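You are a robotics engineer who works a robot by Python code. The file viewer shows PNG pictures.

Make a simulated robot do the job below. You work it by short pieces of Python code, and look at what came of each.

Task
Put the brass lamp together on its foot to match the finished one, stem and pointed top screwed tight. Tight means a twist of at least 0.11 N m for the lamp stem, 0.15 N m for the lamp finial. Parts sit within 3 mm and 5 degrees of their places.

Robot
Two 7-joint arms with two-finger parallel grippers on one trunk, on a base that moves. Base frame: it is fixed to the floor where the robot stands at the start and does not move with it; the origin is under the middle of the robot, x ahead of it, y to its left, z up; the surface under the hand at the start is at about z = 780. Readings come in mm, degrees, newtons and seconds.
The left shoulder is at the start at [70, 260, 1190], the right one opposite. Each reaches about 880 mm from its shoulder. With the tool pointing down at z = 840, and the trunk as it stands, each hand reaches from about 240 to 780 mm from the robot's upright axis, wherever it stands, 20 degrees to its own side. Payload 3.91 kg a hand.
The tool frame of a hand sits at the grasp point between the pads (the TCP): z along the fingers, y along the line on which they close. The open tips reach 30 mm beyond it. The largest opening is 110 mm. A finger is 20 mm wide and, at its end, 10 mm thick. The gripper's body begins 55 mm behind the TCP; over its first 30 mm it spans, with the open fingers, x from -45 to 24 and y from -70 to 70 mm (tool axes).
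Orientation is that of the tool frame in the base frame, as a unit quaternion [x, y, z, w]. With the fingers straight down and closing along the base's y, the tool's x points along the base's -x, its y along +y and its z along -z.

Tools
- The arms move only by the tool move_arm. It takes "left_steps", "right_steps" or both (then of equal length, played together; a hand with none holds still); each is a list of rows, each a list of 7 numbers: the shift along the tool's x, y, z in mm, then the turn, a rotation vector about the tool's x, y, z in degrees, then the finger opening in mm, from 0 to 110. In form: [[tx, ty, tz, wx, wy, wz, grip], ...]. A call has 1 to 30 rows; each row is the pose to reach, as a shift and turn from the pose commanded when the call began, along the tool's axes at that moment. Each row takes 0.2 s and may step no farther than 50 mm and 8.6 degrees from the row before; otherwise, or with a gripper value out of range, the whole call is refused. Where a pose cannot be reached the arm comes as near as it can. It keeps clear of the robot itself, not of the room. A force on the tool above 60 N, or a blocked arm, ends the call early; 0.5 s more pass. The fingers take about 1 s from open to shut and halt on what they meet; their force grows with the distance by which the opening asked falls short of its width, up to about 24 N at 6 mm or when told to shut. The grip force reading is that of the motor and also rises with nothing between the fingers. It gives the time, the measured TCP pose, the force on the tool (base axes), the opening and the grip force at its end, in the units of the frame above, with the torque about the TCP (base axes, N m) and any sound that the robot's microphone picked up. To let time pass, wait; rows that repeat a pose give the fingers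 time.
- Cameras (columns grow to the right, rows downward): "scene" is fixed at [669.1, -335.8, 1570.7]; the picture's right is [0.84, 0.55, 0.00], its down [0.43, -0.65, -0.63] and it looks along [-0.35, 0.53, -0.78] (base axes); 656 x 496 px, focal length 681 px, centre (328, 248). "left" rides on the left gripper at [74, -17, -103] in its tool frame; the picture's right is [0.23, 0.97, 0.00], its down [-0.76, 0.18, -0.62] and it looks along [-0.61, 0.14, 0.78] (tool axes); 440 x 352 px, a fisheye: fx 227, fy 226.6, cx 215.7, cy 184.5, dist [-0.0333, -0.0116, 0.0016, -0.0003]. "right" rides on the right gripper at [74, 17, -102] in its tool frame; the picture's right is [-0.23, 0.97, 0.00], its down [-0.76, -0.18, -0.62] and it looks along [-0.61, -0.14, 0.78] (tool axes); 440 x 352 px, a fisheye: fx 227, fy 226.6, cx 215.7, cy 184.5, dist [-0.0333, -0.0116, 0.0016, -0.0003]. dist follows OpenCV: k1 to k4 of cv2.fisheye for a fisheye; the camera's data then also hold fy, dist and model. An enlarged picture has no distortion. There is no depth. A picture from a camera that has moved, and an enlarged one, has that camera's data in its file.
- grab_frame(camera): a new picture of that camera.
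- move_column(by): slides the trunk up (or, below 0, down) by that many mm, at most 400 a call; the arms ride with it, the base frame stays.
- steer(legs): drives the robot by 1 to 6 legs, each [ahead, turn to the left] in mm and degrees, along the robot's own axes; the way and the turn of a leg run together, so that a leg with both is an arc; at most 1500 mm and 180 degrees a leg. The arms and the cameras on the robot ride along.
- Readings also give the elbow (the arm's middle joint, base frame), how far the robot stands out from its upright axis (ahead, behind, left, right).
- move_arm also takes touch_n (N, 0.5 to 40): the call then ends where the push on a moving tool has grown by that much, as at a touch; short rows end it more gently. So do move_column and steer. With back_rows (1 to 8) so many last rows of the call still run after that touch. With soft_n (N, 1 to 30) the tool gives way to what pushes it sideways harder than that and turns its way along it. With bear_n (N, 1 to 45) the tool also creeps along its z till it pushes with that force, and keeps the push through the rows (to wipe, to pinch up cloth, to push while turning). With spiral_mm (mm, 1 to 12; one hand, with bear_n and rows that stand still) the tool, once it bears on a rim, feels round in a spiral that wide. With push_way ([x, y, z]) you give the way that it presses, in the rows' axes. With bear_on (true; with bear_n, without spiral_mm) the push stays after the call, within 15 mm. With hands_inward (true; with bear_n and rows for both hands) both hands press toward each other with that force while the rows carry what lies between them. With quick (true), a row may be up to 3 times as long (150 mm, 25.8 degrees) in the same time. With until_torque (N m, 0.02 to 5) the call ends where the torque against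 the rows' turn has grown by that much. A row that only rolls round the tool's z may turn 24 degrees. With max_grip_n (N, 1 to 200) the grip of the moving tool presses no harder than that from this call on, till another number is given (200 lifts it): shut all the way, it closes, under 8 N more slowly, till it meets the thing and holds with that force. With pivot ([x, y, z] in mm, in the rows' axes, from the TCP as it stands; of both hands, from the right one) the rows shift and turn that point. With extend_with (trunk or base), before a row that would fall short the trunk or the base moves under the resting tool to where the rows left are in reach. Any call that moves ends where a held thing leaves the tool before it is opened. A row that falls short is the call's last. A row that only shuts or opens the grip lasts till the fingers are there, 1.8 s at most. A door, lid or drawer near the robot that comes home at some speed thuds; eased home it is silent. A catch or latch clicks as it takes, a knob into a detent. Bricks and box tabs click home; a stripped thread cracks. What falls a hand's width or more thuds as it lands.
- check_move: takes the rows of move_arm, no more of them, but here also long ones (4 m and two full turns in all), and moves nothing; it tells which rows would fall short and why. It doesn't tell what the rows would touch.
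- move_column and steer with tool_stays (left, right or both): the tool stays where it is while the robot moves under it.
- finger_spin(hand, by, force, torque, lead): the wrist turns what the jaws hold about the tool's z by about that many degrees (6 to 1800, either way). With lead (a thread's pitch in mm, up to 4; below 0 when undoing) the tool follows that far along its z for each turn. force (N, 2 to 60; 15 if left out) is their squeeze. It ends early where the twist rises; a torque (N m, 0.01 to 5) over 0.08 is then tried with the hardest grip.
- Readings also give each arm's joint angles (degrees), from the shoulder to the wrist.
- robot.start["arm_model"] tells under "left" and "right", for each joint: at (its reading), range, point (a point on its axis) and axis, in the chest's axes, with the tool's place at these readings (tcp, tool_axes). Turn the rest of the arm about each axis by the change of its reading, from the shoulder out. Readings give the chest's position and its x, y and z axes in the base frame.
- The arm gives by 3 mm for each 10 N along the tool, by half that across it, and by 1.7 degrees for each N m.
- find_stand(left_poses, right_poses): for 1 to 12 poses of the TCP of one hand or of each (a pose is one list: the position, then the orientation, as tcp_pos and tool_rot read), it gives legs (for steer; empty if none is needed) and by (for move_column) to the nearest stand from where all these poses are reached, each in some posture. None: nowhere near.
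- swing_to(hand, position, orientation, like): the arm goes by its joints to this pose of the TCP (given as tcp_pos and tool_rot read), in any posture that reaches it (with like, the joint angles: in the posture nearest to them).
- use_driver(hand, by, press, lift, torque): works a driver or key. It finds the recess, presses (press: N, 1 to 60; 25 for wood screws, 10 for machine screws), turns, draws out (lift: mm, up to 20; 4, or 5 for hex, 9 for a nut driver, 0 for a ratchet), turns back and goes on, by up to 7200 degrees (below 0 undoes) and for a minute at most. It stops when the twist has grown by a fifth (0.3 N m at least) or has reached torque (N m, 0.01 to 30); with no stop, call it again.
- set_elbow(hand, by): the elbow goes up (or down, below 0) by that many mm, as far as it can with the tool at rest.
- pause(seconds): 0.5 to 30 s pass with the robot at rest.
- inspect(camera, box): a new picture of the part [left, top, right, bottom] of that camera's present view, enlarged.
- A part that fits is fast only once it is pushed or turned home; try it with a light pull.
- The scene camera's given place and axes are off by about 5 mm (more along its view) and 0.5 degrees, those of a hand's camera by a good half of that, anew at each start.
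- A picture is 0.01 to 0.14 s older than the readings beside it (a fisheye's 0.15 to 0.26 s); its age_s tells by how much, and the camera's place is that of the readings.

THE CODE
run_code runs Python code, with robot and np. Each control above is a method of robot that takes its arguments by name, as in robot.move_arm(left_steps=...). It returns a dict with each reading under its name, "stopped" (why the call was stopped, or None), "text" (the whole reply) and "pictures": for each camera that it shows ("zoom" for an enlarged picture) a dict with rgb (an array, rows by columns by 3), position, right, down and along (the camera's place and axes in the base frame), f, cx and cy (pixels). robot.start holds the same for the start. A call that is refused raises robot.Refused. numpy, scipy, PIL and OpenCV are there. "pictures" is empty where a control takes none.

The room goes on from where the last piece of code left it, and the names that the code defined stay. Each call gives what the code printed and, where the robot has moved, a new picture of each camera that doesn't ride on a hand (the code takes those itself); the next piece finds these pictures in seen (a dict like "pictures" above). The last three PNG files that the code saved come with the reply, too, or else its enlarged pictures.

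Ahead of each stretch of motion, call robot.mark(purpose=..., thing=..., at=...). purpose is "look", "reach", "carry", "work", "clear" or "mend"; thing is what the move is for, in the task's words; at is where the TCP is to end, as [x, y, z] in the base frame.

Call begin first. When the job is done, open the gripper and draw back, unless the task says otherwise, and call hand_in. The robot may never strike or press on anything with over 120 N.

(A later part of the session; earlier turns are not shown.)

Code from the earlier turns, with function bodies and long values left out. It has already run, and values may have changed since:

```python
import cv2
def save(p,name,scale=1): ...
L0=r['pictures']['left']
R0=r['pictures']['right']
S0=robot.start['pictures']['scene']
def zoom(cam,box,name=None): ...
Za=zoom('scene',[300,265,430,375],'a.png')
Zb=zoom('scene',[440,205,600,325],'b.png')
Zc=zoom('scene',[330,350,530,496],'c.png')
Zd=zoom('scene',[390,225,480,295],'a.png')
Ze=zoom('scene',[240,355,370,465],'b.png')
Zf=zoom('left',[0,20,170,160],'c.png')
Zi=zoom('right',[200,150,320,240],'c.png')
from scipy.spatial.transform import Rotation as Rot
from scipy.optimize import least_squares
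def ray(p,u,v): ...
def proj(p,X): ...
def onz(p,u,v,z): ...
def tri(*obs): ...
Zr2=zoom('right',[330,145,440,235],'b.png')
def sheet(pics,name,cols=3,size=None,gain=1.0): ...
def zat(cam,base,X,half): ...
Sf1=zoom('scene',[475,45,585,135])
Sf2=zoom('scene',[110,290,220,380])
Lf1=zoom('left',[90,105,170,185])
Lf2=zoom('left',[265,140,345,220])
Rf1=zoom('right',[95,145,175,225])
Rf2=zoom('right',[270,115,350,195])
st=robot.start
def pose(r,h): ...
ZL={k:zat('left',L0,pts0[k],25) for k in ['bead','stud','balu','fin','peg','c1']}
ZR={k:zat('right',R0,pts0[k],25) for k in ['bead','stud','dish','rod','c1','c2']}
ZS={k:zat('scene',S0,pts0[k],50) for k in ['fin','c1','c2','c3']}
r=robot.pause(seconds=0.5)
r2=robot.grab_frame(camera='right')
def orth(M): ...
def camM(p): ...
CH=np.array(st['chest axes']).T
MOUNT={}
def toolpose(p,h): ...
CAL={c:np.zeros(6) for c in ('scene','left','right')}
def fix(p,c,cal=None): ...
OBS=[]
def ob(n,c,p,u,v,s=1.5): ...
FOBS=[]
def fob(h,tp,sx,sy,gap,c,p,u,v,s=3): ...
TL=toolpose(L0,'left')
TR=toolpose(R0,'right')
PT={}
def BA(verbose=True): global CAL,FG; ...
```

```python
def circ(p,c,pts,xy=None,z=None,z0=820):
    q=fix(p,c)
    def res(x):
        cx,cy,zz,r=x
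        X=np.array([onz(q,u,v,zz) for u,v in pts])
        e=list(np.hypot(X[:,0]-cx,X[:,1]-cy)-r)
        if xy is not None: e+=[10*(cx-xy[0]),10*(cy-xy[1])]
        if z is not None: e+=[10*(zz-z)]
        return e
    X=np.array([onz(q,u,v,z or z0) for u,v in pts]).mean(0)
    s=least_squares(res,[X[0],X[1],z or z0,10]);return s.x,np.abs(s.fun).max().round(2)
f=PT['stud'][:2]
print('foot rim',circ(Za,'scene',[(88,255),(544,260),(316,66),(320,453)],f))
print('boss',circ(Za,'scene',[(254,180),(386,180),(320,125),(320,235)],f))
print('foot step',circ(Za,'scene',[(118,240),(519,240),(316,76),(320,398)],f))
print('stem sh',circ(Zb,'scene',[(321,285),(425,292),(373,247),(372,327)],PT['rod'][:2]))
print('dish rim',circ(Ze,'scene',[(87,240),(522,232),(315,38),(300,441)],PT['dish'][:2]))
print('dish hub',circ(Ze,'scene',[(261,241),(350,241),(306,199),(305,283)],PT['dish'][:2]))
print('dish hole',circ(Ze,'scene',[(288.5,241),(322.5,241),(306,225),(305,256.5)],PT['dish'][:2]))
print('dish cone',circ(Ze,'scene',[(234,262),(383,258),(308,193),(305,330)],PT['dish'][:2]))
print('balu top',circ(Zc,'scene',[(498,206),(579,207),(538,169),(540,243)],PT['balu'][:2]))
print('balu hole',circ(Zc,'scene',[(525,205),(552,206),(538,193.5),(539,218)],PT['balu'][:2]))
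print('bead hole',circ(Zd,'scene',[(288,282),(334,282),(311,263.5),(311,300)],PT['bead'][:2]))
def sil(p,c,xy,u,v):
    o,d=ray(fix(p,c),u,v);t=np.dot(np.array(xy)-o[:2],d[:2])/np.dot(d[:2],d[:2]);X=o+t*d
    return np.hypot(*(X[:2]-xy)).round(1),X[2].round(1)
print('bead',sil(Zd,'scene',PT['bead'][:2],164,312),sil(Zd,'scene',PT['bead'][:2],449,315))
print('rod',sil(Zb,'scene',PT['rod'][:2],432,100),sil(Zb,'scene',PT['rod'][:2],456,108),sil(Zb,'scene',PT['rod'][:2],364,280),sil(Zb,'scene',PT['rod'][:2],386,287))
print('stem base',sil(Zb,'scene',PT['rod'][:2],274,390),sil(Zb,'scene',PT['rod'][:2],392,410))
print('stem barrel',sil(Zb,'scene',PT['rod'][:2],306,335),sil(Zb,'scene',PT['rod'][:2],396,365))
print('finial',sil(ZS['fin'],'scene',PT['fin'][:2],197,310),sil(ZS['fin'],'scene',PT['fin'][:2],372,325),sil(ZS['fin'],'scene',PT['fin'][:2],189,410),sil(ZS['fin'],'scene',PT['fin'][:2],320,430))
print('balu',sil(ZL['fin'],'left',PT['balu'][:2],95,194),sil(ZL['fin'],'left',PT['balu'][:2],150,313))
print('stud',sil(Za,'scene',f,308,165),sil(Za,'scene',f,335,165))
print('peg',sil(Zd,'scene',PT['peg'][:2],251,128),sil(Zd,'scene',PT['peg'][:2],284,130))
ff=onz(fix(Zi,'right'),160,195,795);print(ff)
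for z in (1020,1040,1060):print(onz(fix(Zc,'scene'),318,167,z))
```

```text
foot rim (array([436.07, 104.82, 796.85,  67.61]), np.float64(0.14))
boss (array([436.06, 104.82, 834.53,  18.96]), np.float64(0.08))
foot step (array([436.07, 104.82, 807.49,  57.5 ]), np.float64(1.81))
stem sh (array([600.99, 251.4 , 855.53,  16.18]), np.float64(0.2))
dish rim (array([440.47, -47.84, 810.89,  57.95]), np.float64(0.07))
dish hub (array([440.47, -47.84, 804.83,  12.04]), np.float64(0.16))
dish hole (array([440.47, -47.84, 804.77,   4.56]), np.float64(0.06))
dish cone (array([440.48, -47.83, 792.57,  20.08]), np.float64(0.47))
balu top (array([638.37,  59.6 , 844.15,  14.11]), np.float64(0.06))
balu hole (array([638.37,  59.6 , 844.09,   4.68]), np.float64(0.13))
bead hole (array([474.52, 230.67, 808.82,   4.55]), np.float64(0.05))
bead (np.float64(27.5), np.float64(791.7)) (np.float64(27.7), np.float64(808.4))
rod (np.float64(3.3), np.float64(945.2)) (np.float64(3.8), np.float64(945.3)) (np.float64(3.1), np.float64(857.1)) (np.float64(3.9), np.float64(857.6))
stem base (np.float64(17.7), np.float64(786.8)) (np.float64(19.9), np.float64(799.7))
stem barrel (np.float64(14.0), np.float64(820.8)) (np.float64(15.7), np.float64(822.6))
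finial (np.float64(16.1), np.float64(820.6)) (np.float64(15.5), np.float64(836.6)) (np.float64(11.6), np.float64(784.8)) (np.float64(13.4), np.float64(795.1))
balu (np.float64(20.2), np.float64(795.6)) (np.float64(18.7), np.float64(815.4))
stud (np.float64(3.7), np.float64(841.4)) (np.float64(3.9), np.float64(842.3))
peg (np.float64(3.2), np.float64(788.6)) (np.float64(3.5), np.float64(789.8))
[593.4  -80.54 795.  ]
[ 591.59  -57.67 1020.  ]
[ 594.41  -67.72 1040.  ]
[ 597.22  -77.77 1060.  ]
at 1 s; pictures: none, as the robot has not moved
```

```python
G1=zoom('scene',[70,170,290,380]);G2=zoom('scene',[470,0,650,136])
def draw(p,c,Xs,col=(255,0,0),img=None,rad=2):
    im=p['rgb'].copy() if img is None else img
    for u,v in proj(fix(p,c),Xs):
        if abs(u)<5000 and abs(v)<5000: cv2.circle(im,(int(round(u)),int(round(v))),rad,col,-1)
    return im
def box(T):
    return [T[0]+T[1]@[x,y,z] for x in(-45,24) for y in (-70,70) for z in (-55,-85)]+[T[0]+T[1]@[74,17,-102.5]]
sheet([{'rgb':draw(G1,'scene',box(TR))},{'rgb':draw(G2,'scene',box(TL))}],'a.png',2,gain=1.6)
T1=zoom('scene',[535,212,567,238]);T2=zoom('scene',[348,290,380,314])
sheet([T1,T2],'b.png',2,gain=1.6)
print(T1['f'],T2['f'])
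```

```text
10902.0 10902.0
at 1 s; pictures: a.png, b.png
```

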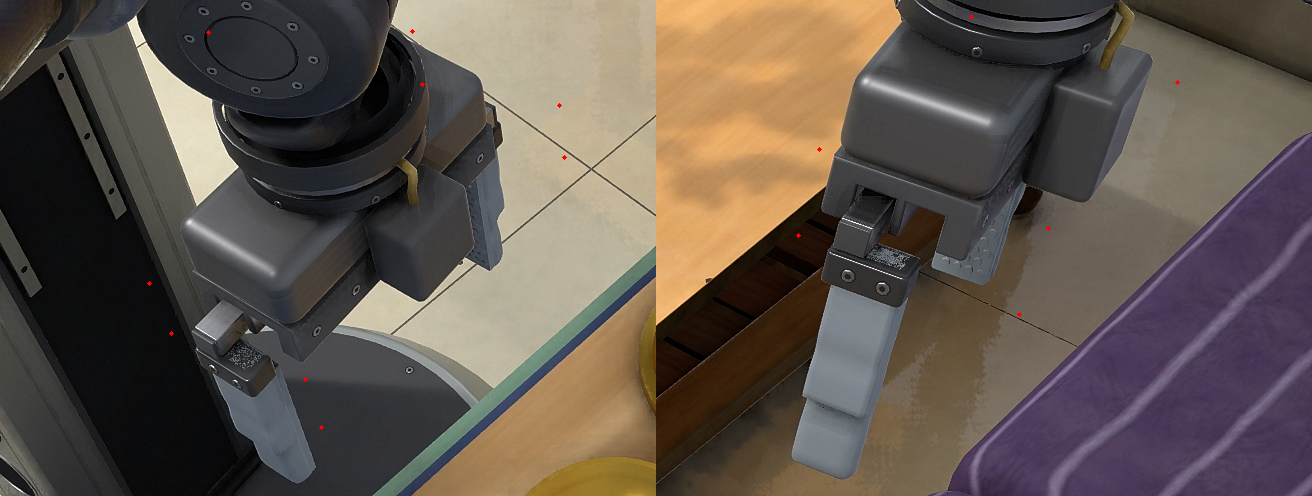

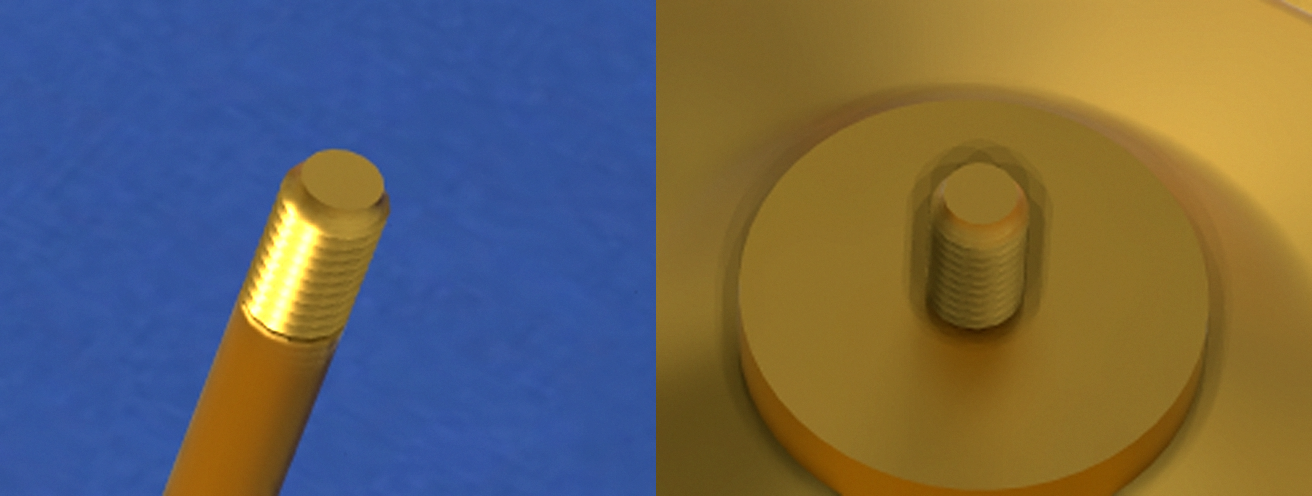

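```python
OBS[:]=[o for o in OBS if not (o[1]=='scene' and o[0] in('rod','stud'))]
ob('rod','scene',T1,342.5,178,4);ob('stud','scene',T2,325.5,193.5,4)
BA(False);print(PT['rod'],PT['stud'])
def now(h):
    p=robot.grab_frame(camera=h)['pictures'][h];P,M=toolpose(p,h);return P,Rot.from_matrix(M),p
def ori(yaw=0,tilt=0):
    # yaw 0: camera on the robot's side; tilt>0: fingers point away from the camera side
    return Rot.from_euler('z',yaw,degrees=True)*Rot.from_euler('y',-tilt,degrees=True)*Rot.from_quat([0,1,0,0])
from scipy.interpolate import PchipInterpolator
def path(P0,R0_,g0,wps,n=None,v=32,w=7,ease=True,blend=0.0):
    # wps: list of (pos,rot,grip); returns rows
    K=[np.r_[0,0,0,0,0,0,g0]]
    for P,R,g in wps:
        K.append(np.r_[R0_.inv().apply(np.array(P,float)-P0),np.degrees((R0_.inv()*R).as_rotvec()),g])
    K=np.array(K);d=np.diff(K,axis=0)
    L=np.maximum(np.maximum(np.linalg.norm(d[:,:3],axis=1)/v,np.linalg.norm(d[:,3:6],axis=1)/w),1e-3)
    s=np.r_[0,np.cumsum(L)]
    f=PchipInterpolator(s,K)
    if n is None: n=int(np.ceil(s[-1]*(1.25 if ease else 1)))+(1 if ease else 0)
    n=max(n,1);u=np.arange(1,n+1)/n
    if ease:
        a=0.2;vm=1/(1-a)
        u=np.where(u<a,vm*u*u/(2*a),np.where(u>1-a,1-vm*(1-u)**2/(2*a),vm*(u-a/2)))
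    rows=f(u*s[-1]);rows[:,6]=np.clip(rows[:,6],0,110)
    return rows.round(3).tolist()
def show(r,hs=('left','right')):
    print('t',r.get('t'),'stopped',r['stopped'])
    for h in hs:
        print(h,{k[len(h)+1:]:v for k,v in r.items() if k.startswith(h+'_')})
    known=('t:','left_','right_','trunk','robot x','stands','chest')
    print([l for l in r['text'].split('\n') if not l.startswith(known)], r.get('chest position'))
PL,RL,_=now('left');PR,RR,_=now('right')
F=PT['stud'][:2].copy()
AZ=45;RH=ori(AZ,45);dirh=np.array([np.cos(np.radians(AZ)),np.sin(np.radians(AZ)),0])
corner=np.r_[F,813]-41*dirh
HOLD=corner-RH.apply([10,0,30]);print(HOLD,RH.as_matrix())
rod=PT['rod']
def far(P0,R0_,poses,g):
    return [list(np.r_[R0_.inv().apply(np.array(P)-P0),np.degrees((R0_.inv()*R).as_rotvec()),g]) for P,R in poses]
print(robot.check_move(right_steps=far(PR,RR,[(HOLD+[0,0,30],RH),(HOLD,RH)],50))['text'])
print(robot.check_move(left_steps=far(PL,RL,[([rod[0],rod[1],1000],ori()),([rod[0],rod[1],925],ori()),([rod[0],rod[1],1010],ori()),([F[0],F[1],1010],ori()),([F[0],F[1],970],ori()),([F[0],F[1],970],ori(-90))],50))['text'])
```

```text
[601.25 252.   961.38] [436.07 105.18 847.92]
[397.08  66.19 841.28] [[-0.5  -0.71  0.5 ]
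 [-0.5   0.71  0.5 ]
 [-0.71 -0.   -0.71]]
right hand would fall short: row 1, 2 (row 1: joint 7 at its end (1 is at the shoulder); short by 47.0 mm and 12.0 degrees; another posture of the arm reaches the last pose; with extend_with the robot looks for a place from which the rows are in reach)
left hand would fall short: row 4, 5, 6 (row 4: joint 5, 7 at its end (1 is at the shoulder); short by 87.0 mm and 0.0 degrees; another posture of the arm reaches the last pose; with extend_with the robot looks for a place from which the rows are in reach)
at 1 s; pictures: scene
```

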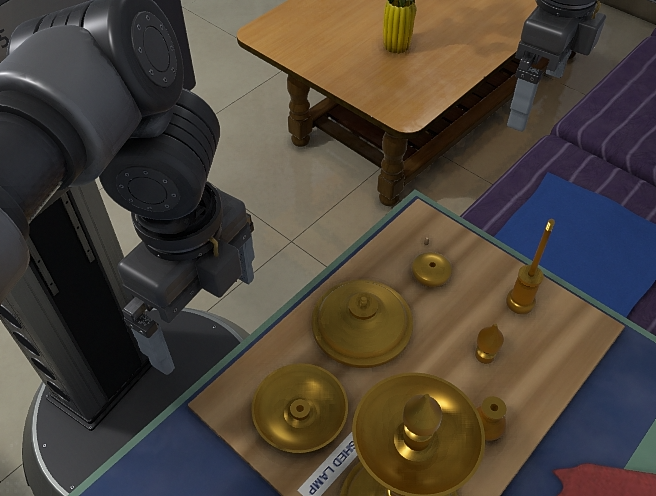

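```python
AM=st['arm_model']
def fk(h,q,chest=np.array([-0.4,0,1189.5])):
    m=AM[h];R=np.eye(3);t=np.zeros(3);js=[]
    for i in range(7):
        a=np.array(m['axis'][i]);p=np.array(m['point'][i]);js.append(R@p+t+chest)
        Ri=Rot.from_rotvec(a/np.linalg.norm(a)*np.radians(q[i]-m['at'][i])).as_matrix()
        t=R@(p-Ri@p)+t;R=R@Ri
    return R@np.array(m['tcp'])+t+chest,Rot.from_matrix(R@orth(np.array(m['tool_axes']).T)),js
def ik(h,P,R,q0,dz=0,w=0.02,free7=True):
    m=AM[h];lo,hi=np.array(m['range'],float).T.copy()
    if free7: lo[6]=-400;hi[6]=400
    ch=np.array([-0.4,0,1189.5+dz])
    def res(q):
        p,r,_=fk(h,q,ch);return np.r_[p-P,3*np.degrees((r.inv()*R).as_rotvec()),w*(q-q0)]
    s=least_squares(res,np.clip(q0,lo+.01,hi-.01),bounds=(lo,hi));return s.x,np.abs(s.fun[:6]).max(),fk(h,s.x,ch)[2][3]
qL=np.array(st['left_joint angles']);qR=np.array(st['right_joint angles'])
np.set_printoptions(precision=1)
for dz in (0,120):
  print('dz',dz)
  for nm,P,R in [('stem',[601,252,925],ori()),('stemup',[601,252,1000],ori()),('foot',[436,105,975],ori()),('foot hi',[436,105,1070],ori()),('balu',[638,60,825],ori()),('bead',[474,230,820],ori(0,-25)),('beadrod',[436,105,1045],ori(0,-25)),('beadrod2',[436,105,1045],ori(-90,-25)),('beadrod3',[436,105,1045],ori(-180,-25))]:
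    print(nm,*ik('left',np.array(P,float),R,qL,dz))
  for az in (30,45,70,90):
    print('hold',az,*ik('right',HOLD,ori(az,45),qR,dz))
  print('dish',*ik('right',np.array([440,-48,825.]),ori(),qR,dz));print('dishrod',*ik('right',np.array([436,105,1060.]),ori(),qR,dz))
```

```text
dz 0
stem [ 103.    24.6 -117.    80.3  -70.7   15.2  145.5] 0.0033314812690150575 [ 418.9  392.6 1255.9]
stemup [ 110.6   24.4 -115.9   80.6  -76.2   21.2  144.5] 0.004180553968648182 [ 407.4  390.9 1302.6]
foot [ 108.5   15.9 -104.7  118.4  -73.2   11.2  191.9] 0.008194238280991977 [ 424.7  334.6 1300.7]
foot hi [119.5  17.1 -99.6 116.9 -76.3  24.7 190.4] 0.006458857003161009 [ 394.6  341.9 1367.5]
balu [  90.    -8.3 -127.4   44.6  -61.7   25.6  149.5] 0.024502120060894108 [ 440.2  180.8 1170.6]
bead [  90.1   22.1 -118.4   83.5  -74.4   25.   149.1] 0.004024182363422581 [ 430.3  376.9 1175.5]
beadrod [ 111.1   13.4 -102.7   97.1  -83.9   44.2  171. ] 0.00386742151066657 [ 421.8  318.3 1318.4]
beadrod2 [ 122.8   -3.  -112.9  107.7  -84.    30.6   98.4] 0.006836458146785386 [ 392.1  211.7 1383.6]
beadrod3 [ 120.6   11.9 -102.1  135.6  -78.4   -4.    32.8] 0.014561352396885958 [ 396.9  308.2 1375.6]
hold 30 [  85.3  -16.4 -120.1  118.2  -83.7  -60.4 -156. ] 0.018493136060876124 [ 422.3 -127.9 1144.8]
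hold 45 [  83.     0.3 -117.7  121.4  -45.2  -61.8 -213. ] 0.04706022990171521 [ 443.4 -235.  1129.5]
hold 70 [  73.1   16.5 -106.4  118.7  -28.4  -39.4 -266.1] 0.04844436014610357 [ 422.  -339.2 1073.1]
hold 90 [  75.    18.2 -105.6  112.3  -29.   -17.  -282.6] 0.02820745897166368 [ 423.5 -349.9 1086.2]
dish [  87.7    5.9 -108.2  102.4  -72.5   -6.1 -174. ] 0.004518451651165378 [ 448.1 -269.6 1164.9]
dishrod [ 116.   -14.9  -96.5   83.3  -79.6   26.5 -170.8] 0.011853994336555925 [ 392.5 -133.2 1343.2]
dz 120
stem [  90.4   22.2 -120.    72.7  -61.4    8.9  142.7] 0.004374879607212279 [ 430.1  377.9 1296.8]
stemup [  98.3   24.1 -118.    78.5  -67.3   12.2  145. ] 0.003486658240376528 [ 424.3  389.6 1346.9]
foot [  93.8   14.1 -110.9  112.6  -70.1   -4.1  187.1] 0.009620024115935313 [ 443.4  324.  1323.5]
foot hi [ 105.5   15.5 -106.   117.9  -72.7    7.8  191.5] 0.008637160723216273 [ 430.7  332.2 1401.2]
balu [  72.5  -17.2 -147.    19.2  -47.9   37.6  150.6] 2.325776559157046 [ 401.6  131.9 1177.9]
bead [  77.3   15.6 -123.9   65.7  -66.3   23.   141.5] 0.010312846878126426 [ 427.9  336.9 1211.1]
beadrod [  98.2   12.9 -107.2   95.9  -77.5   31.2  171.5] 0.003936522084419684 [ 442.3  315.5 1354.5]
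beadrod2 [ 107.    -5.1 -117.9  105.5  -82.1   16.   103.6] 0.0051180204195767215 [ 431.7  199.1 1405.4]
beadrod3 [ 104.1    7.1 -112.5  132.8  -79.6  -24.1   35.7] 0.014201323836693862 [ 439.8  278.6 1390.7]
hold 30 [  80.   -22.1 -145.1  102.9  -42.3  -64.1 -178. ] 0.03327950160666685 [ 403.6 -101.4 1225.1]
hold 45 [  78.7   -8.6 -147.   105.7    1.2  -59.8 -234.3] 0.09148068738586113 [ 428.8 -187.  1211.6]
hold 70 [  68.7   10.7 -128.1  102.8    0.6  -33.3 -279.5] 0.04731836402096726 [ 413.2 -306.3 1155.3]
hold 90 [  69.    12.7 -122.6   96.7   -9.1  -11.9 -292.8] 0.027175145387494996 [ 413.3 -317.8 1159.5]
dish [  76.8    2.6 -118.4   88.2  -60.6  -12.3 -184.3] 0.0074211273559967594 [ 435.2 -250.4 1208.6]
dishrod [ 102.4  -16.1 -103.3   84.6  -74.4   13.4 -168.9] 0.008774324831263598 [ 417.8 -126.4 1378.8]
at 1 s; pictures: none, as the robot has not moved
```

```python
np.set_printoptions(precision=2)
def holdori(az,tilt,roll=90): return ori(az,tilt)*Rot.from_euler('z',roll,degrees=True)
RH=holdori(45,45);print(RH.as_matrix())
HOLD=np.r_[F,813]-47*dirh-RH.apply([0,-10,30]);print(HOLD,*ik('right',HOLD,RH,qR))
rr=path(PR,RR,110,[(HOLD+[0,0,25],RH,0)]);ll=path(PL,RL,110,[([rod[0],rod[1],1000],ori(),40)],n=len(rr))
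print(len(rr),robot.check_move(left_steps=ll,right_steps=rr)['text'])
def ring(xy,r,z,n=60):
    a=np.linspace(0,2*np.pi,n,endpoint=False);return np.c_[xy[0]+r*np.cos(a),xy[1]+r*np.sin(a),np.full(n,z)]
FL=np.array([598.5,-82.5])
big=dict(Zf);k=2.5;big['rgb']=cv2.resize(np.clip(Zf['rgb']*1.5,0,255).astype(np.uint8),None,fx=k,fy=k,interpolation=cv2.INTER_CUBIC)
for key in('f','cx','cy'): big[key]=Zf[key]*k
im=big['rgb'].copy()
for r_,z in [(67.6,797),(19,834.5),(16,902),(27.6,912.5),(19.5,941),(14,979)]:
    im=draw(big,'left',ring(FL,r_,z),img=im,rad=1)
sheet([{'rgb':im[650:1100,:600]},{'rgb':big['rgb'][650:1100,:600]}],'a.png',2)
```

```text
[[-0.71  0.5   0.5 ]
 [ 0.71  0.5   0.5 ]
 [-0.    0.71 -0.71]]
[392.84  61.94 841.28] [  69.25    6.78 -101.18  121.99  -59.15  -65.01 -131.07] 0.017260985821895114 [ 422.   -274.72 1049.67]
13 every row is in reach
at 1 s; pictures: scene, a.png
```

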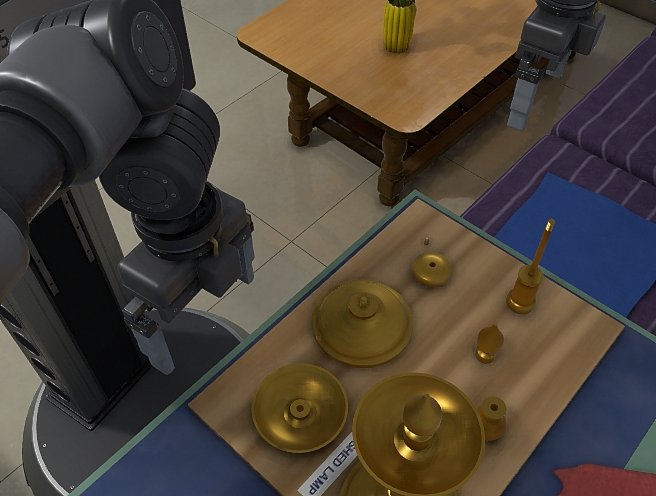

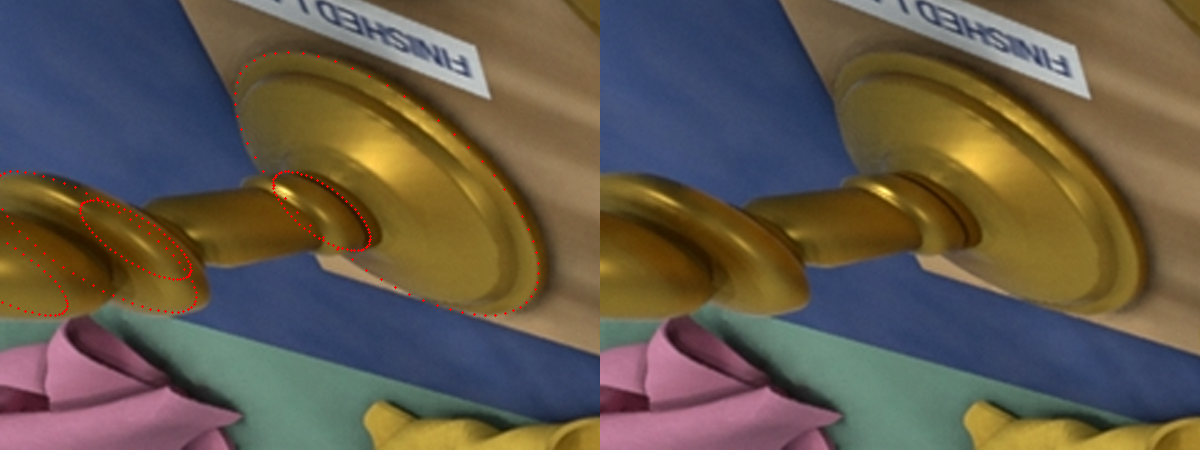

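```python
robot.mark(purpose='reach',thing='lamp stem (right hand: lamp foot)',at=[float(rod[0]),float(rod[1]),925])
r=robot.move_arm(left_steps=ll,right_steps=rr);show(r)
PL,RL,L1=now('left');PR,RR,R1=now('right')
print(PL,RL.as_quat(),PR,RR.as_quat())
save(L1,'l.png',2);save(R1,'r.png',2)
```

```text
t 3.8 stopped None
left {'tcp_pos': [600.4, 252.5, 999.1], 'tool_rot': [0.0, 1.0, -0.002, 0.0], 'wrist_force': [-0.2, 0.1, 0.3], 'moment': [0.01, 0.0, 0.03], 'finger_gap': 43.9, 'gripper_force': 0.2, 'joint angles': [114.0, 23.4, -122.6, 82.5, -70.2, 24.8, 147.2], 'elbow': [406.2, 384.6, 1320.4]}
right {'tcp_pos': [393.7, 59.0, 866.2], 'tool_rot': [0.352, 0.856, 0.35, 0.146], 'wrist_force': [-0.5, 0.0, -0.8], 'moment': [-0.01, -0.04, 0.0], 'finger_gap': 0.0, 'gripper_force': 18.7, 'joint angles': [81.0, 1.6, -108.1, 125.2, -63.3, -61.0, -113.2], 'elbow': [441.8, -243.6, 1120.9]}
["left joints allow a turn about the tool's z of: [330.0, -30.0]", "right joints allow a turn about the tool's z of: [290.0, -60.0]"] [0.4, 0.4, 1187.6]
[ 601.07  252.29 1000.2 ] [ 0.  1. -0. -0.] [394.65  58.73 866.46] [0.35 0.86 0.35 0.15]
at 4 s; pictures: scene, l.png, r.png
```

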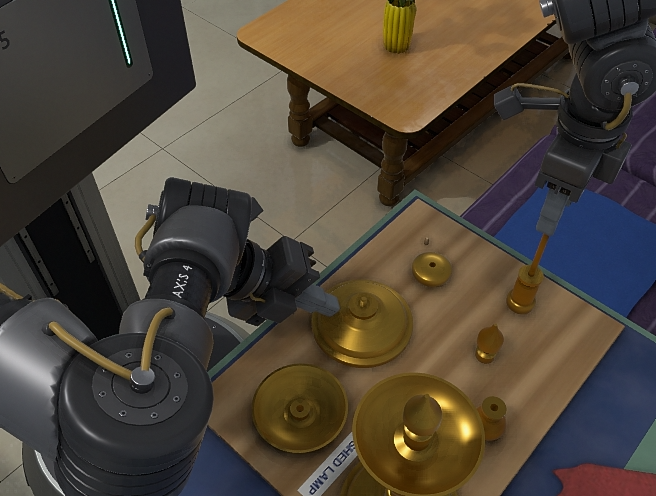

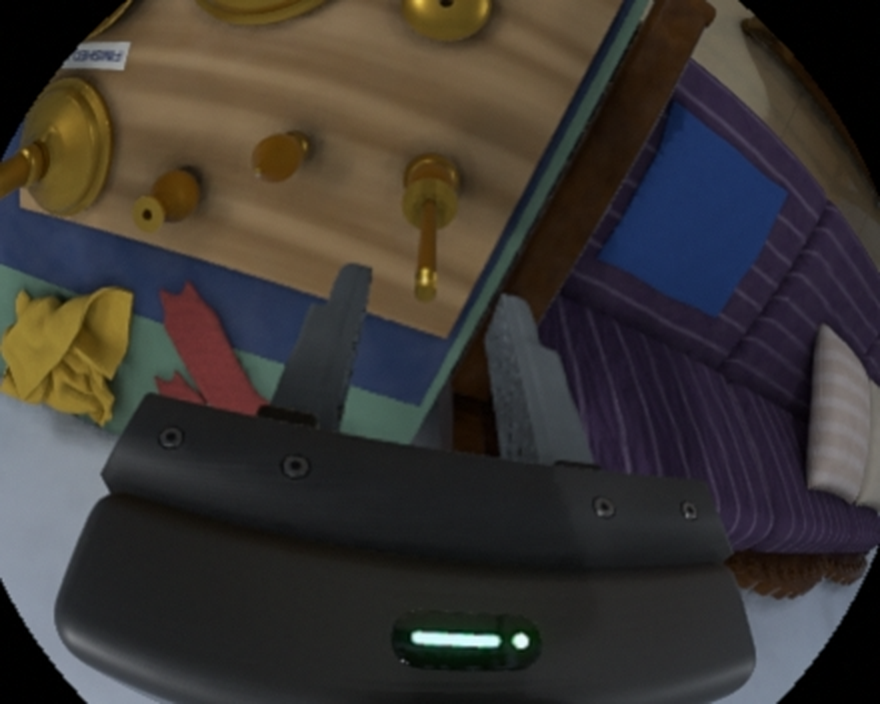

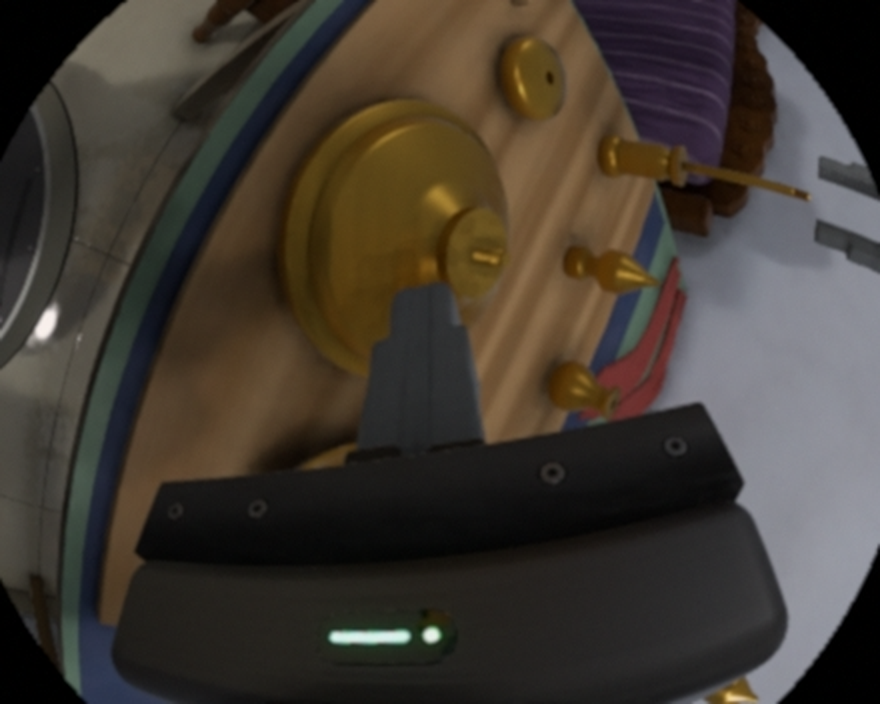

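```python
def zat2(cam,base,X,half):
    u,v=proj(fix(base,cam),X)[0]
    W,H=(656,496) if cam=='scene' else (440,352)
    hh=half*(496/656) if cam=='scene' else half
    u=min(max(u,half),W-half);v=min(max(v,hh),H-hh)
    return zoom(cam,[int(u-half),int(v-hh),int(u+half),int(v+hh)])
def markers(p,c,names,gain=1.5):
    im=np.clip(p['rgb']*float(gain),0,255).astype(np.uint8)
    for n in names:
        X=PT[n] if isinstance(n,str) else n
        u,v=proj(fix(p,c),X)[0]
        if 0<=u<im.shape[1] and 0<=v<im.shape[0]:
            cv2.circle(im,(int(round(u)),int(round(v))),1,(255,0,0),-1)
            print(n if isinstance(n,str) else 'pt',round(u,1),round(v,1),end='; ')
    print()
    return {'rgb':im}
TL1=toolpose(L1,'left')
A={k:zat2('left',L1,PT[k],20) for k in ['rod','fin','balu','bead']}
A['f1']=zat2('left',L1,TL1[0]+TL1[1]@[0,-22,30],25);A['f2']=zat2('left',L1,TL1[0]+TL1[1]@[0,22,30],25)
sheet([markers(A[k],'left',[k] if k in PT else [],1.6) for k in A],'a.png',3)
B={k:zat2('right',R1,PT[k],20) for k in ['stud','bead','fin','balu','peg']}
B['rod']=zoom('right',[385,75,425,125])
sheet([markers(B[k],'right',[k],1.4) for k in B],'b.png',3)
```

```text
rod 226.3 226.9; 
fin 244.3 244.3; 
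balu 259.2 245.7; 
bead 221.0 16.0; 


stud 220.6 233.0; 
bead 205.4 251.6; 
fin 205.3 236.7; 
balu 211.4 219.4; 
peg 230.7 13.7; 
rod 162.9 240.6;
at 4 s; pictures: a.png, b.png
```

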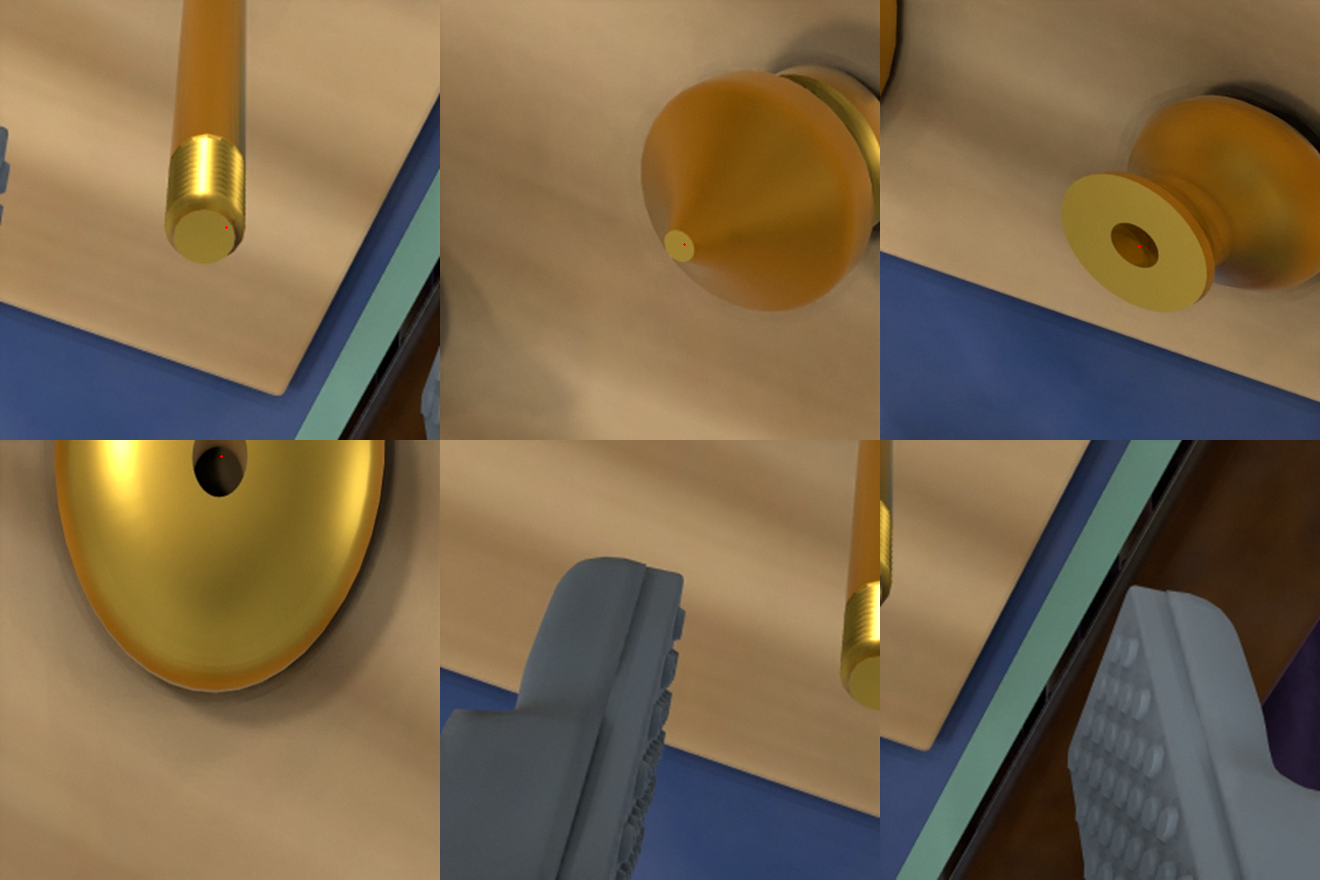

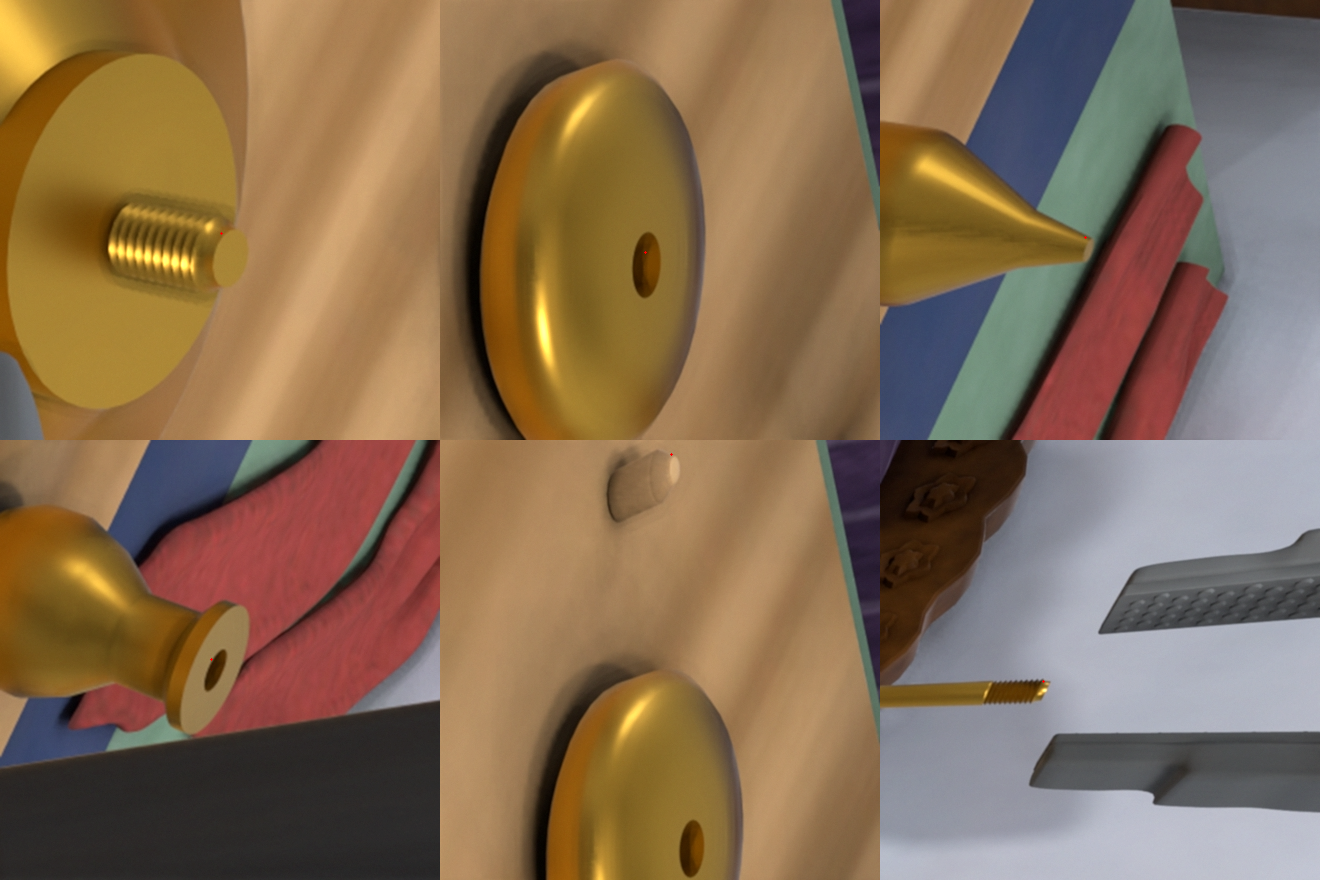

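```python
ob('rod','left',A['rod'],204,236,2);ob('fin','left',A['fin'],239.5,245.5);ob('balu','left',A['balu'],254.5,245.5)
ob('stud','right',B['stud'],230,258,2);ob('bead','right',B['bead'],206.5,264.5);ob('fin','right',B['fin'],207,250);ob('balu','right',B['balu'],215,230);ob('peg','right',B['peg'],235,28,2);ob('rod','right',B['rod'],166,249,2)
fob('left',TL1,1,-1,43.9,'left',A['f1'],244,135,4);fob('left',TL1,1,1,43.9,'left',A['f2'],251,146,4);fob('left',TL1,-1,1,43.9,'left',A['f2'],188,320,4)
fob('left',TL1,-1,1,43.9,'right',B['rod'],218,193,3)
BA()
print(r['left_tcp_pos'],PL,r['right_tcp_pos'],PR)
print(np.degrees((Rot.from_quat(r['left_tool_rot'])*RL.inv()).as_rotvec()),np.degrees((Rot.from_quat(r['right_tool_rot'])*RR.inv()).as_rotvec()))
```

```text
rod right [-0.07  3.18]
finger right 1 -1 right [4.89 0.38]
balu [638.21  57.78 845.18] [0.46 0.33 0.48]
bead [474.42 229.31 809.56] [0.44 0.34 0.55]
c2 [ 314.5  -113.63  787.23] [0.69 0.65 1.75]
dish [439.66 -48.65 805.75] [0.46 0.38 0.82]
fin [595.39 148.97 862.88] [0.34 0.22 0.45]
mc [381.2  359.81 780.36] [0.63 0.62 1.1 ]
peg [443.3  274.4  801.47] [0.47 0.44 0.64]
rod [601.53 249.83 962.55] [0.32 0.25 0.56]
stud [436.18 103.51 849.65] [0.43 0.28 0.53]
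tc [373.07 371.41 779.58] [0.65 0.65 1.14]
scene [ 1.59  0.84  2.07 -0.23 -0.01  0.44] [1.95 1.53 1.17 0.11 0.13 0.08]
left [ 1.49 -1.16 -2.44  0.21 -0.66 -0.24] [0.3  0.5  0.86 0.14 0.09 0.08]
right [ 0.36 -3.53 -5.85 -0.04  0.2  -0.11] [0.33 0.54 0.7  0.12 0.06 0.08]
fg [ 9.73  0.55 30.75] cost 53.13381690456418 72
[600.4, 252.5, 999.1] [ 601.07  252.29 1000.2 ] [393.7, 59.0, 866.2] [394.65  58.73 866.46]
[-0.02 -0.03  0.11] [-0.08  0.    0.11]
at 4 s; pictures: none, as the robot has not moved
```

```python
rod=PT['rod'].copy();F=PT['stud'][:2].copy()
HOLD=np.r_[F,814]-47*dirh-RH.apply([0,-10,30])
ll=path(PL,RL,40,[([rod[0],rod[1],985],ori(),34),([rod[0],rod[1],926],ori(),24)],n=6)
rr=path(PR,RR,0,[(HOLD+[0,0,7],RH,0)],n=6)
r=robot.move_arm(left_steps=ll,right_steps=rr);show(r)
PL,RL,L2=now('left');PR,RR,R2=now('right')
print(PL,np.degrees((RL*ori().inv()).as_rotvec()),PR,HOLD)
Z=zoom('left',[175,95,265,185]);Z2=zoom('right',[340,55,420,135]);Z3=zat2('scene',S0,[601,250,900],55)
sheet([markers(Z,'left',[np.r_[rod[:2],z] for z in (857,870,885)]+[PL+RL.apply([0,0,z]) for z in (69,50,30)]),markers(Z2,'right',[],1.2),markers(Z3,'scene',[])],'a.png',3)
```

```text
t 6.2 stopped None
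left {'tcp_pos': [601.1, 249.0, 926.3], 'tool_rot': [-0.001, 1.0, 0.002, -0.001], 'wrist_force': [-0.1, 0.3, -0.2], 'moment': [0.01, -0.03, 0.01], 'finger_gap': 39.5, 'gripper_force': 0.0, 'joint angles': [105.8, 23.2, -122.5, 81.7, -66.2, 18.0, 148.1], 'elbow': [420.3, 386.7, 1269.5]}
right {'tcp_pos': [390.7, 63.5, 848.3], 'tool_rot': [0.356, 0.851, 0.357, 0.147], 'wrist_force': [-0.2, -1.0, -0.5], 'moment': [0.02, -0.01, -0.01], 'finger_gap': 0.0, 'gripper_force': 18.6, 'joint angles': [77.4, 2.7, -109.0, 123.4, -57.6, -63.9, -120.4], 'elbow': [438.6, -250.0, 1095.1]}
["left joints allow a turn about the tool's z of: [330.0, -30.0]", "right joints allow a turn about the tool's z of: [310.0, -70.0]"] [0.5, 0.5, 1187.6]
[602.23 249.58 925.82] [0.21 0.04 0.  ] [390.99  63.14 847.66] [392.95  60.27 842.28]
pt 202.8 181.3; pt 202.4 213.8; pt 202.0 256.4; pt 202.0 184.2; pt 201.0 233.1; pt 199.7 294.8;
at 6 s; pictures: scene, a.png
```

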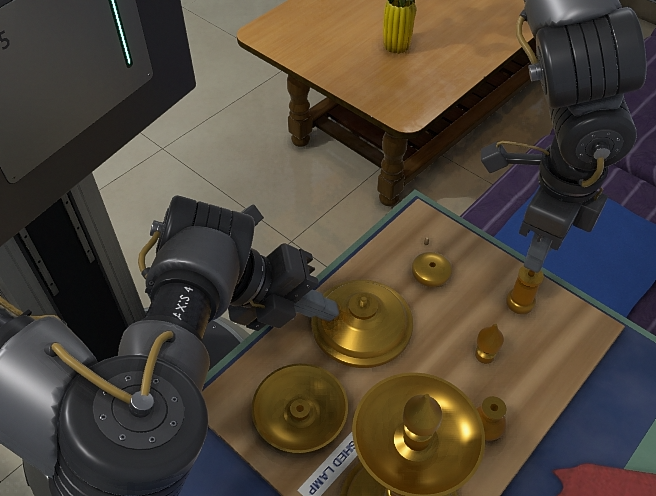

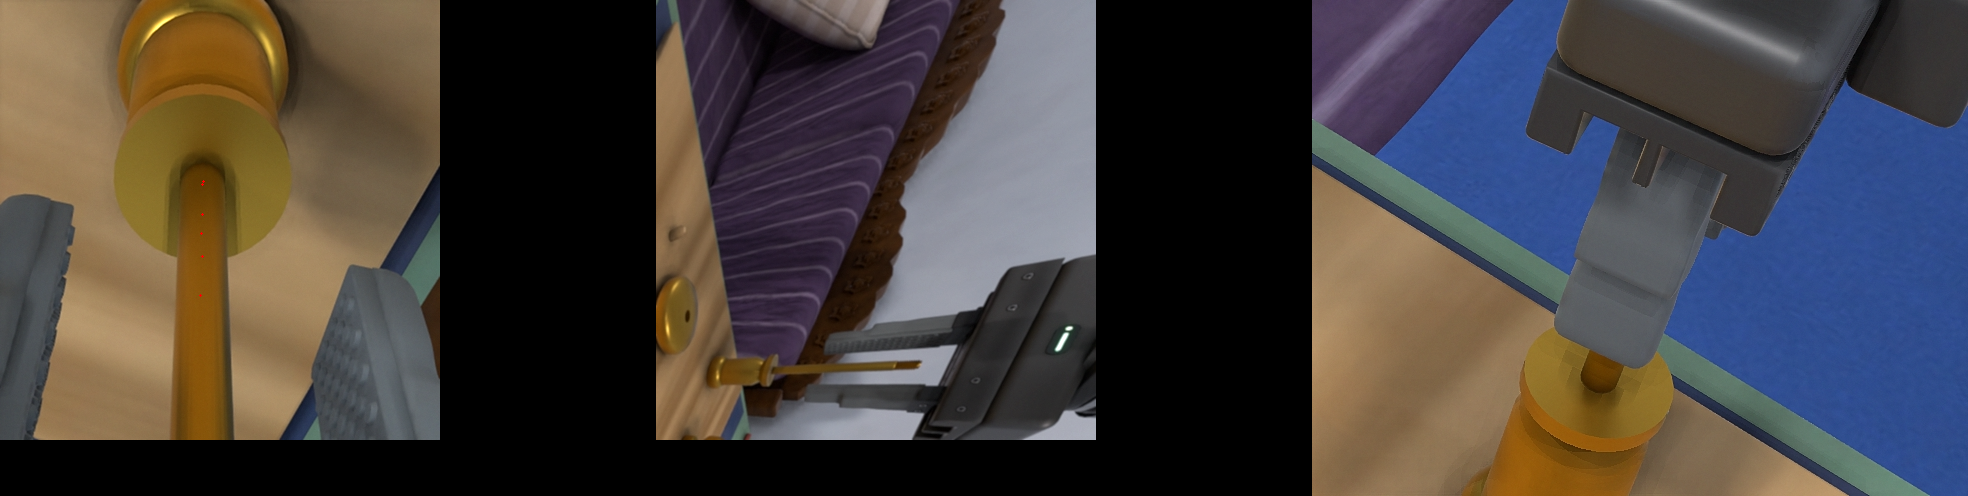

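```python
d=RL.inv().apply([rod[0]-PL[0],rod[1]-PL[1],0])
r=robot.move_arm(left_steps=[[d[0],d[1],0,0,0,0,0]]*3);show(r,['left'])
robot.mark(purpose='work',thing='lamp foot (hold it steady)',at=[float(x) for x in HOLD])
pw=RR.inv().apply([0,0,-1])
r=robot.move_arm(right_steps=[[0,0,0,0,0,0,0]]*6,bear_n=15,push_way=pw.round(4).tolist(),bear_on=True);show(r)
PL,RL,L3=now('left');PR,RR,R3=now('right');print(PL,PR)
Z=zoom('left',[175,95,265,185]);Z2=zat2('right',R3,PT['stud'],45);Z3=zat2('scene',S0,[420,90,830],55)
sheet([markers(Z,'left',[PL+RL.apply([0,0,z]) for z in (69,50,30)]),markers(Z2,'right',['stud'],1.2),markers(Z3,'scene',['stud'])],'a.png',3)
```

```text
t 7.3 stopped None
left {'tcp_pos': [600.6, 249.3, 926.6], 'tool_rot': [-0.002, 1.0, 0.001, 0.001], 'wrist_force': [1.8, -0.3, 1.2], 'mean force': [1.82, -0.25, 0.71], 'moment': [0.0, -0.17, 0.0], 'finger_gap': 7.8, 'gripper_force': 23.6, 'joint angles': [105.9, 23.5, -122.3, 82.2, -66.1, 17.5, 148.4], 'elbow': [418.1, 385.3, 1271.2]}
["left joints allow a turn about the tool's z of: [330.0, -30.0]"] [0.6, 0.4, 1187.6]
t 8.7 stopped None
left {'tcp_pos': [600.1, 250.3, 925.5], 'tool_rot': [-0.002, 1.0, 0.001, 0.001], 'wrist_force': [0.8, -1.0, 0.8], 'mean force': [1.6, -0.35, 0.81], 'moment': [-0.08, -0.09, 0.02], 'finger_gap': 7.8, 'gripper_force': 23.7, 'joint angles': [105.8, 23.5, -122.4, 82.1, -66.1, 17.6, 148.4], 'elbow': [418.1, 385.3, 1271.2]}
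right {'tcp_pos': [391.5, 62.2, 843.1], 'tool_rot': [0.354, 0.849, 0.361, 0.15], 'wrist_force': [0.7, 0.4, 14.0], 'mean force': [0.28, 0.06, 10.05], 'still pressing with': 15, 'moment': [0.13, -0.17, -0.04], 'finger_gap': 0.0, 'gripper_force': 18.1, 'joint angles': [75.7, 4.2, -109.7, 122.7, -52.0, -65.5, -126.8], 'elbow': [438.3, -257.6, 1086.2]}
["right joints allow a turn about the tool's z of: [360.0, -70.0]"] [0.1, 0.8, 1189.1]
[600.68 249.68 924.89] [390.93  62.83 842.66]
pt 202.0 184.2; pt 201.0 233.1; pt 199.7 294.8; 
stud 198.1 243.9; 
stud 427.9 189.5;
at 9 s; pictures: scene, a.png
```

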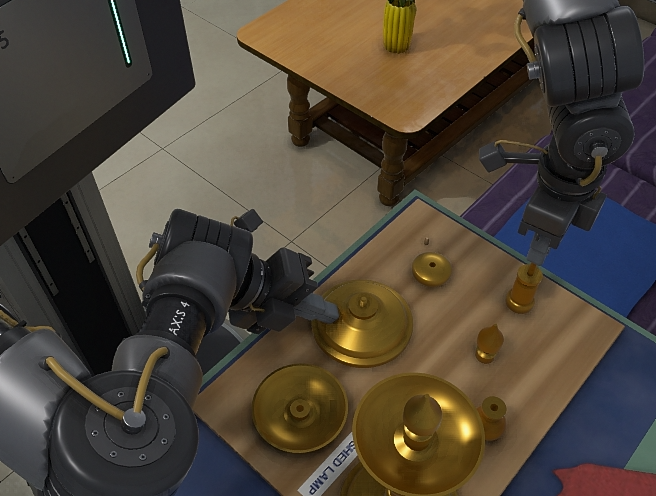

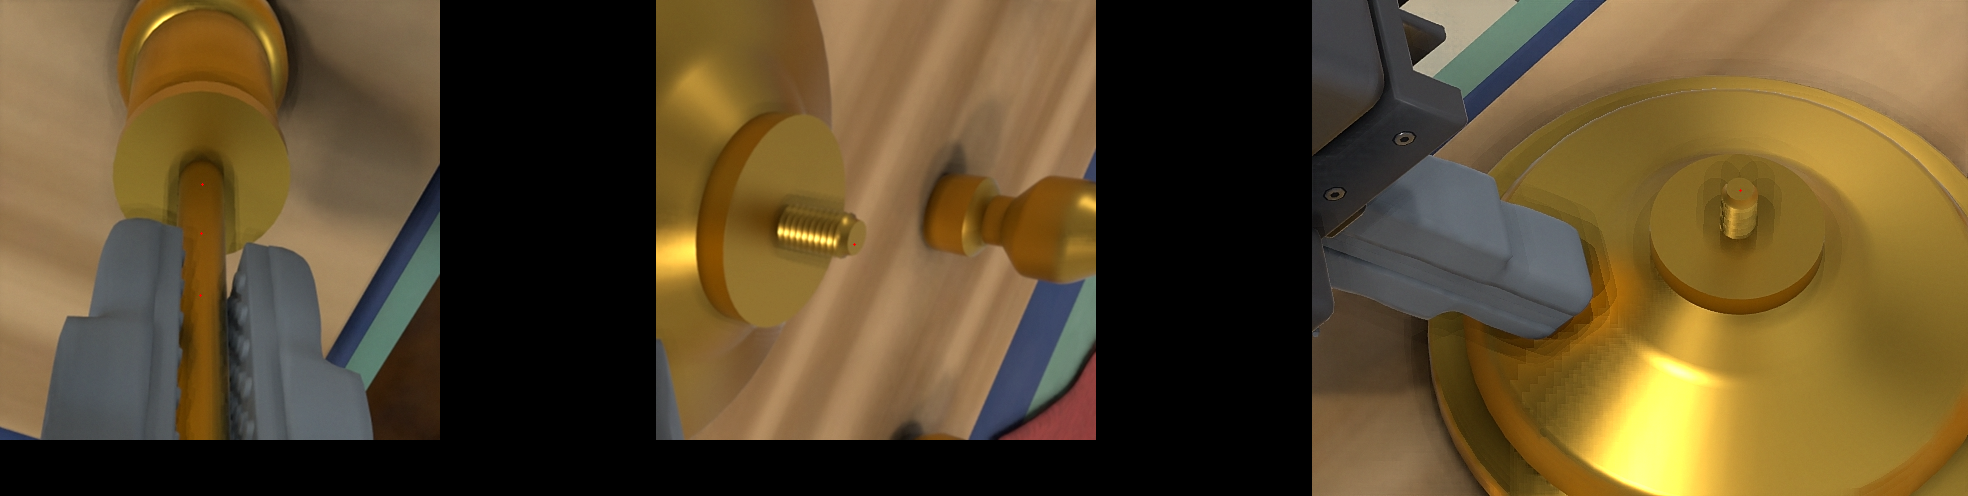

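```python
robot.mark(purpose='carry',thing='lamp stem',at=[float(F[0]),float(F[1]),985.])
p0=PL.copy();zc=925.4+(860-789)
ll=path(PL,RL,0,[([p0[0],p0[1],p0[2]+28],RL,0),([p0[0]-25,p0[1]-22,zc-4],ori(-8),0),([F[0]+35,F[1]+31,zc+6],ori(-48),0),([F[0],F[1],zc],ori(-60),0)],v=26)
print(len(ll),robot.check_move(left_steps=ll)['text'])
r=robot.move_arm(left_steps=ll);show(r)
PL,RL,L4=now('left');PR,RR,R4=now('right');print(PL,np.degrees((RL*ori(-60).inv()).as_rotvec()),PR)
Z=zoom('left',[175,85,265,175]);Z2=zat2('right',R4,PT['stud']+[0,0,10],45);Z3=zat2('scene',S0,[436,103,870],50)
sheet([markers(Z,'left',[PL+RL.apply([0,0,z]) for z in (69,50,30)]),markers(Z2,'right',['stud'],1.2),markers(Z3,'scene',['stud'])],'a.png',3)
save(L4,'l.png',2)
```

```text
15 every row is in reach
t 12.4 stopped None
left {'tcp_pos': [436.0, 101.2, 998.6], 'tool_rot': [0.5, 0.866, 0.001, 0.0], 'wrist_force': [0.5, -0.9, -3.7], 'moment': [-0.02, 0.0, 0.03], 'finger_gap': 7.8, 'gripper_force': 24.2, 'joint angles': [116.7, 13.9, -111.4, 119.0, -64.9, 15.9, 133.6], 'elbow': [407.9, 324.5, 1348.6]}
right {'tcp_pos': [391.4, 62.1, 843.0], 'tool_rot': [0.355, 0.849, 0.362, 0.151], 'wrist_force': [0.8, 0.0, 16.2], 'still pressing with': 15, 'moment': [0.16, -0.21, 0.02], 'finger_gap': 0.0, 'gripper_force': 18.8, 'joint angles': [75.3, 4.5, -110.0, 122.5, -50.4, -65.7, -128.7], 'elbow': [432.6, -261.0, 1084.2]}
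["left joints allow a turn about the tool's z of: [310.0, -40.0]"] [-0.1, -1.0, 1191.0]
[434.52 101.84 997.64] [ 0.13  0.04 -0.01] [390.89  62.82 842.62]
pt 201.9 235.0; pt 200.9 282.7; pt 199.6 343.0; 
stud 142.5 233.4; 
stud 326.5 311.3;
at 12 s; pictures: scene, a.png, l.png
```

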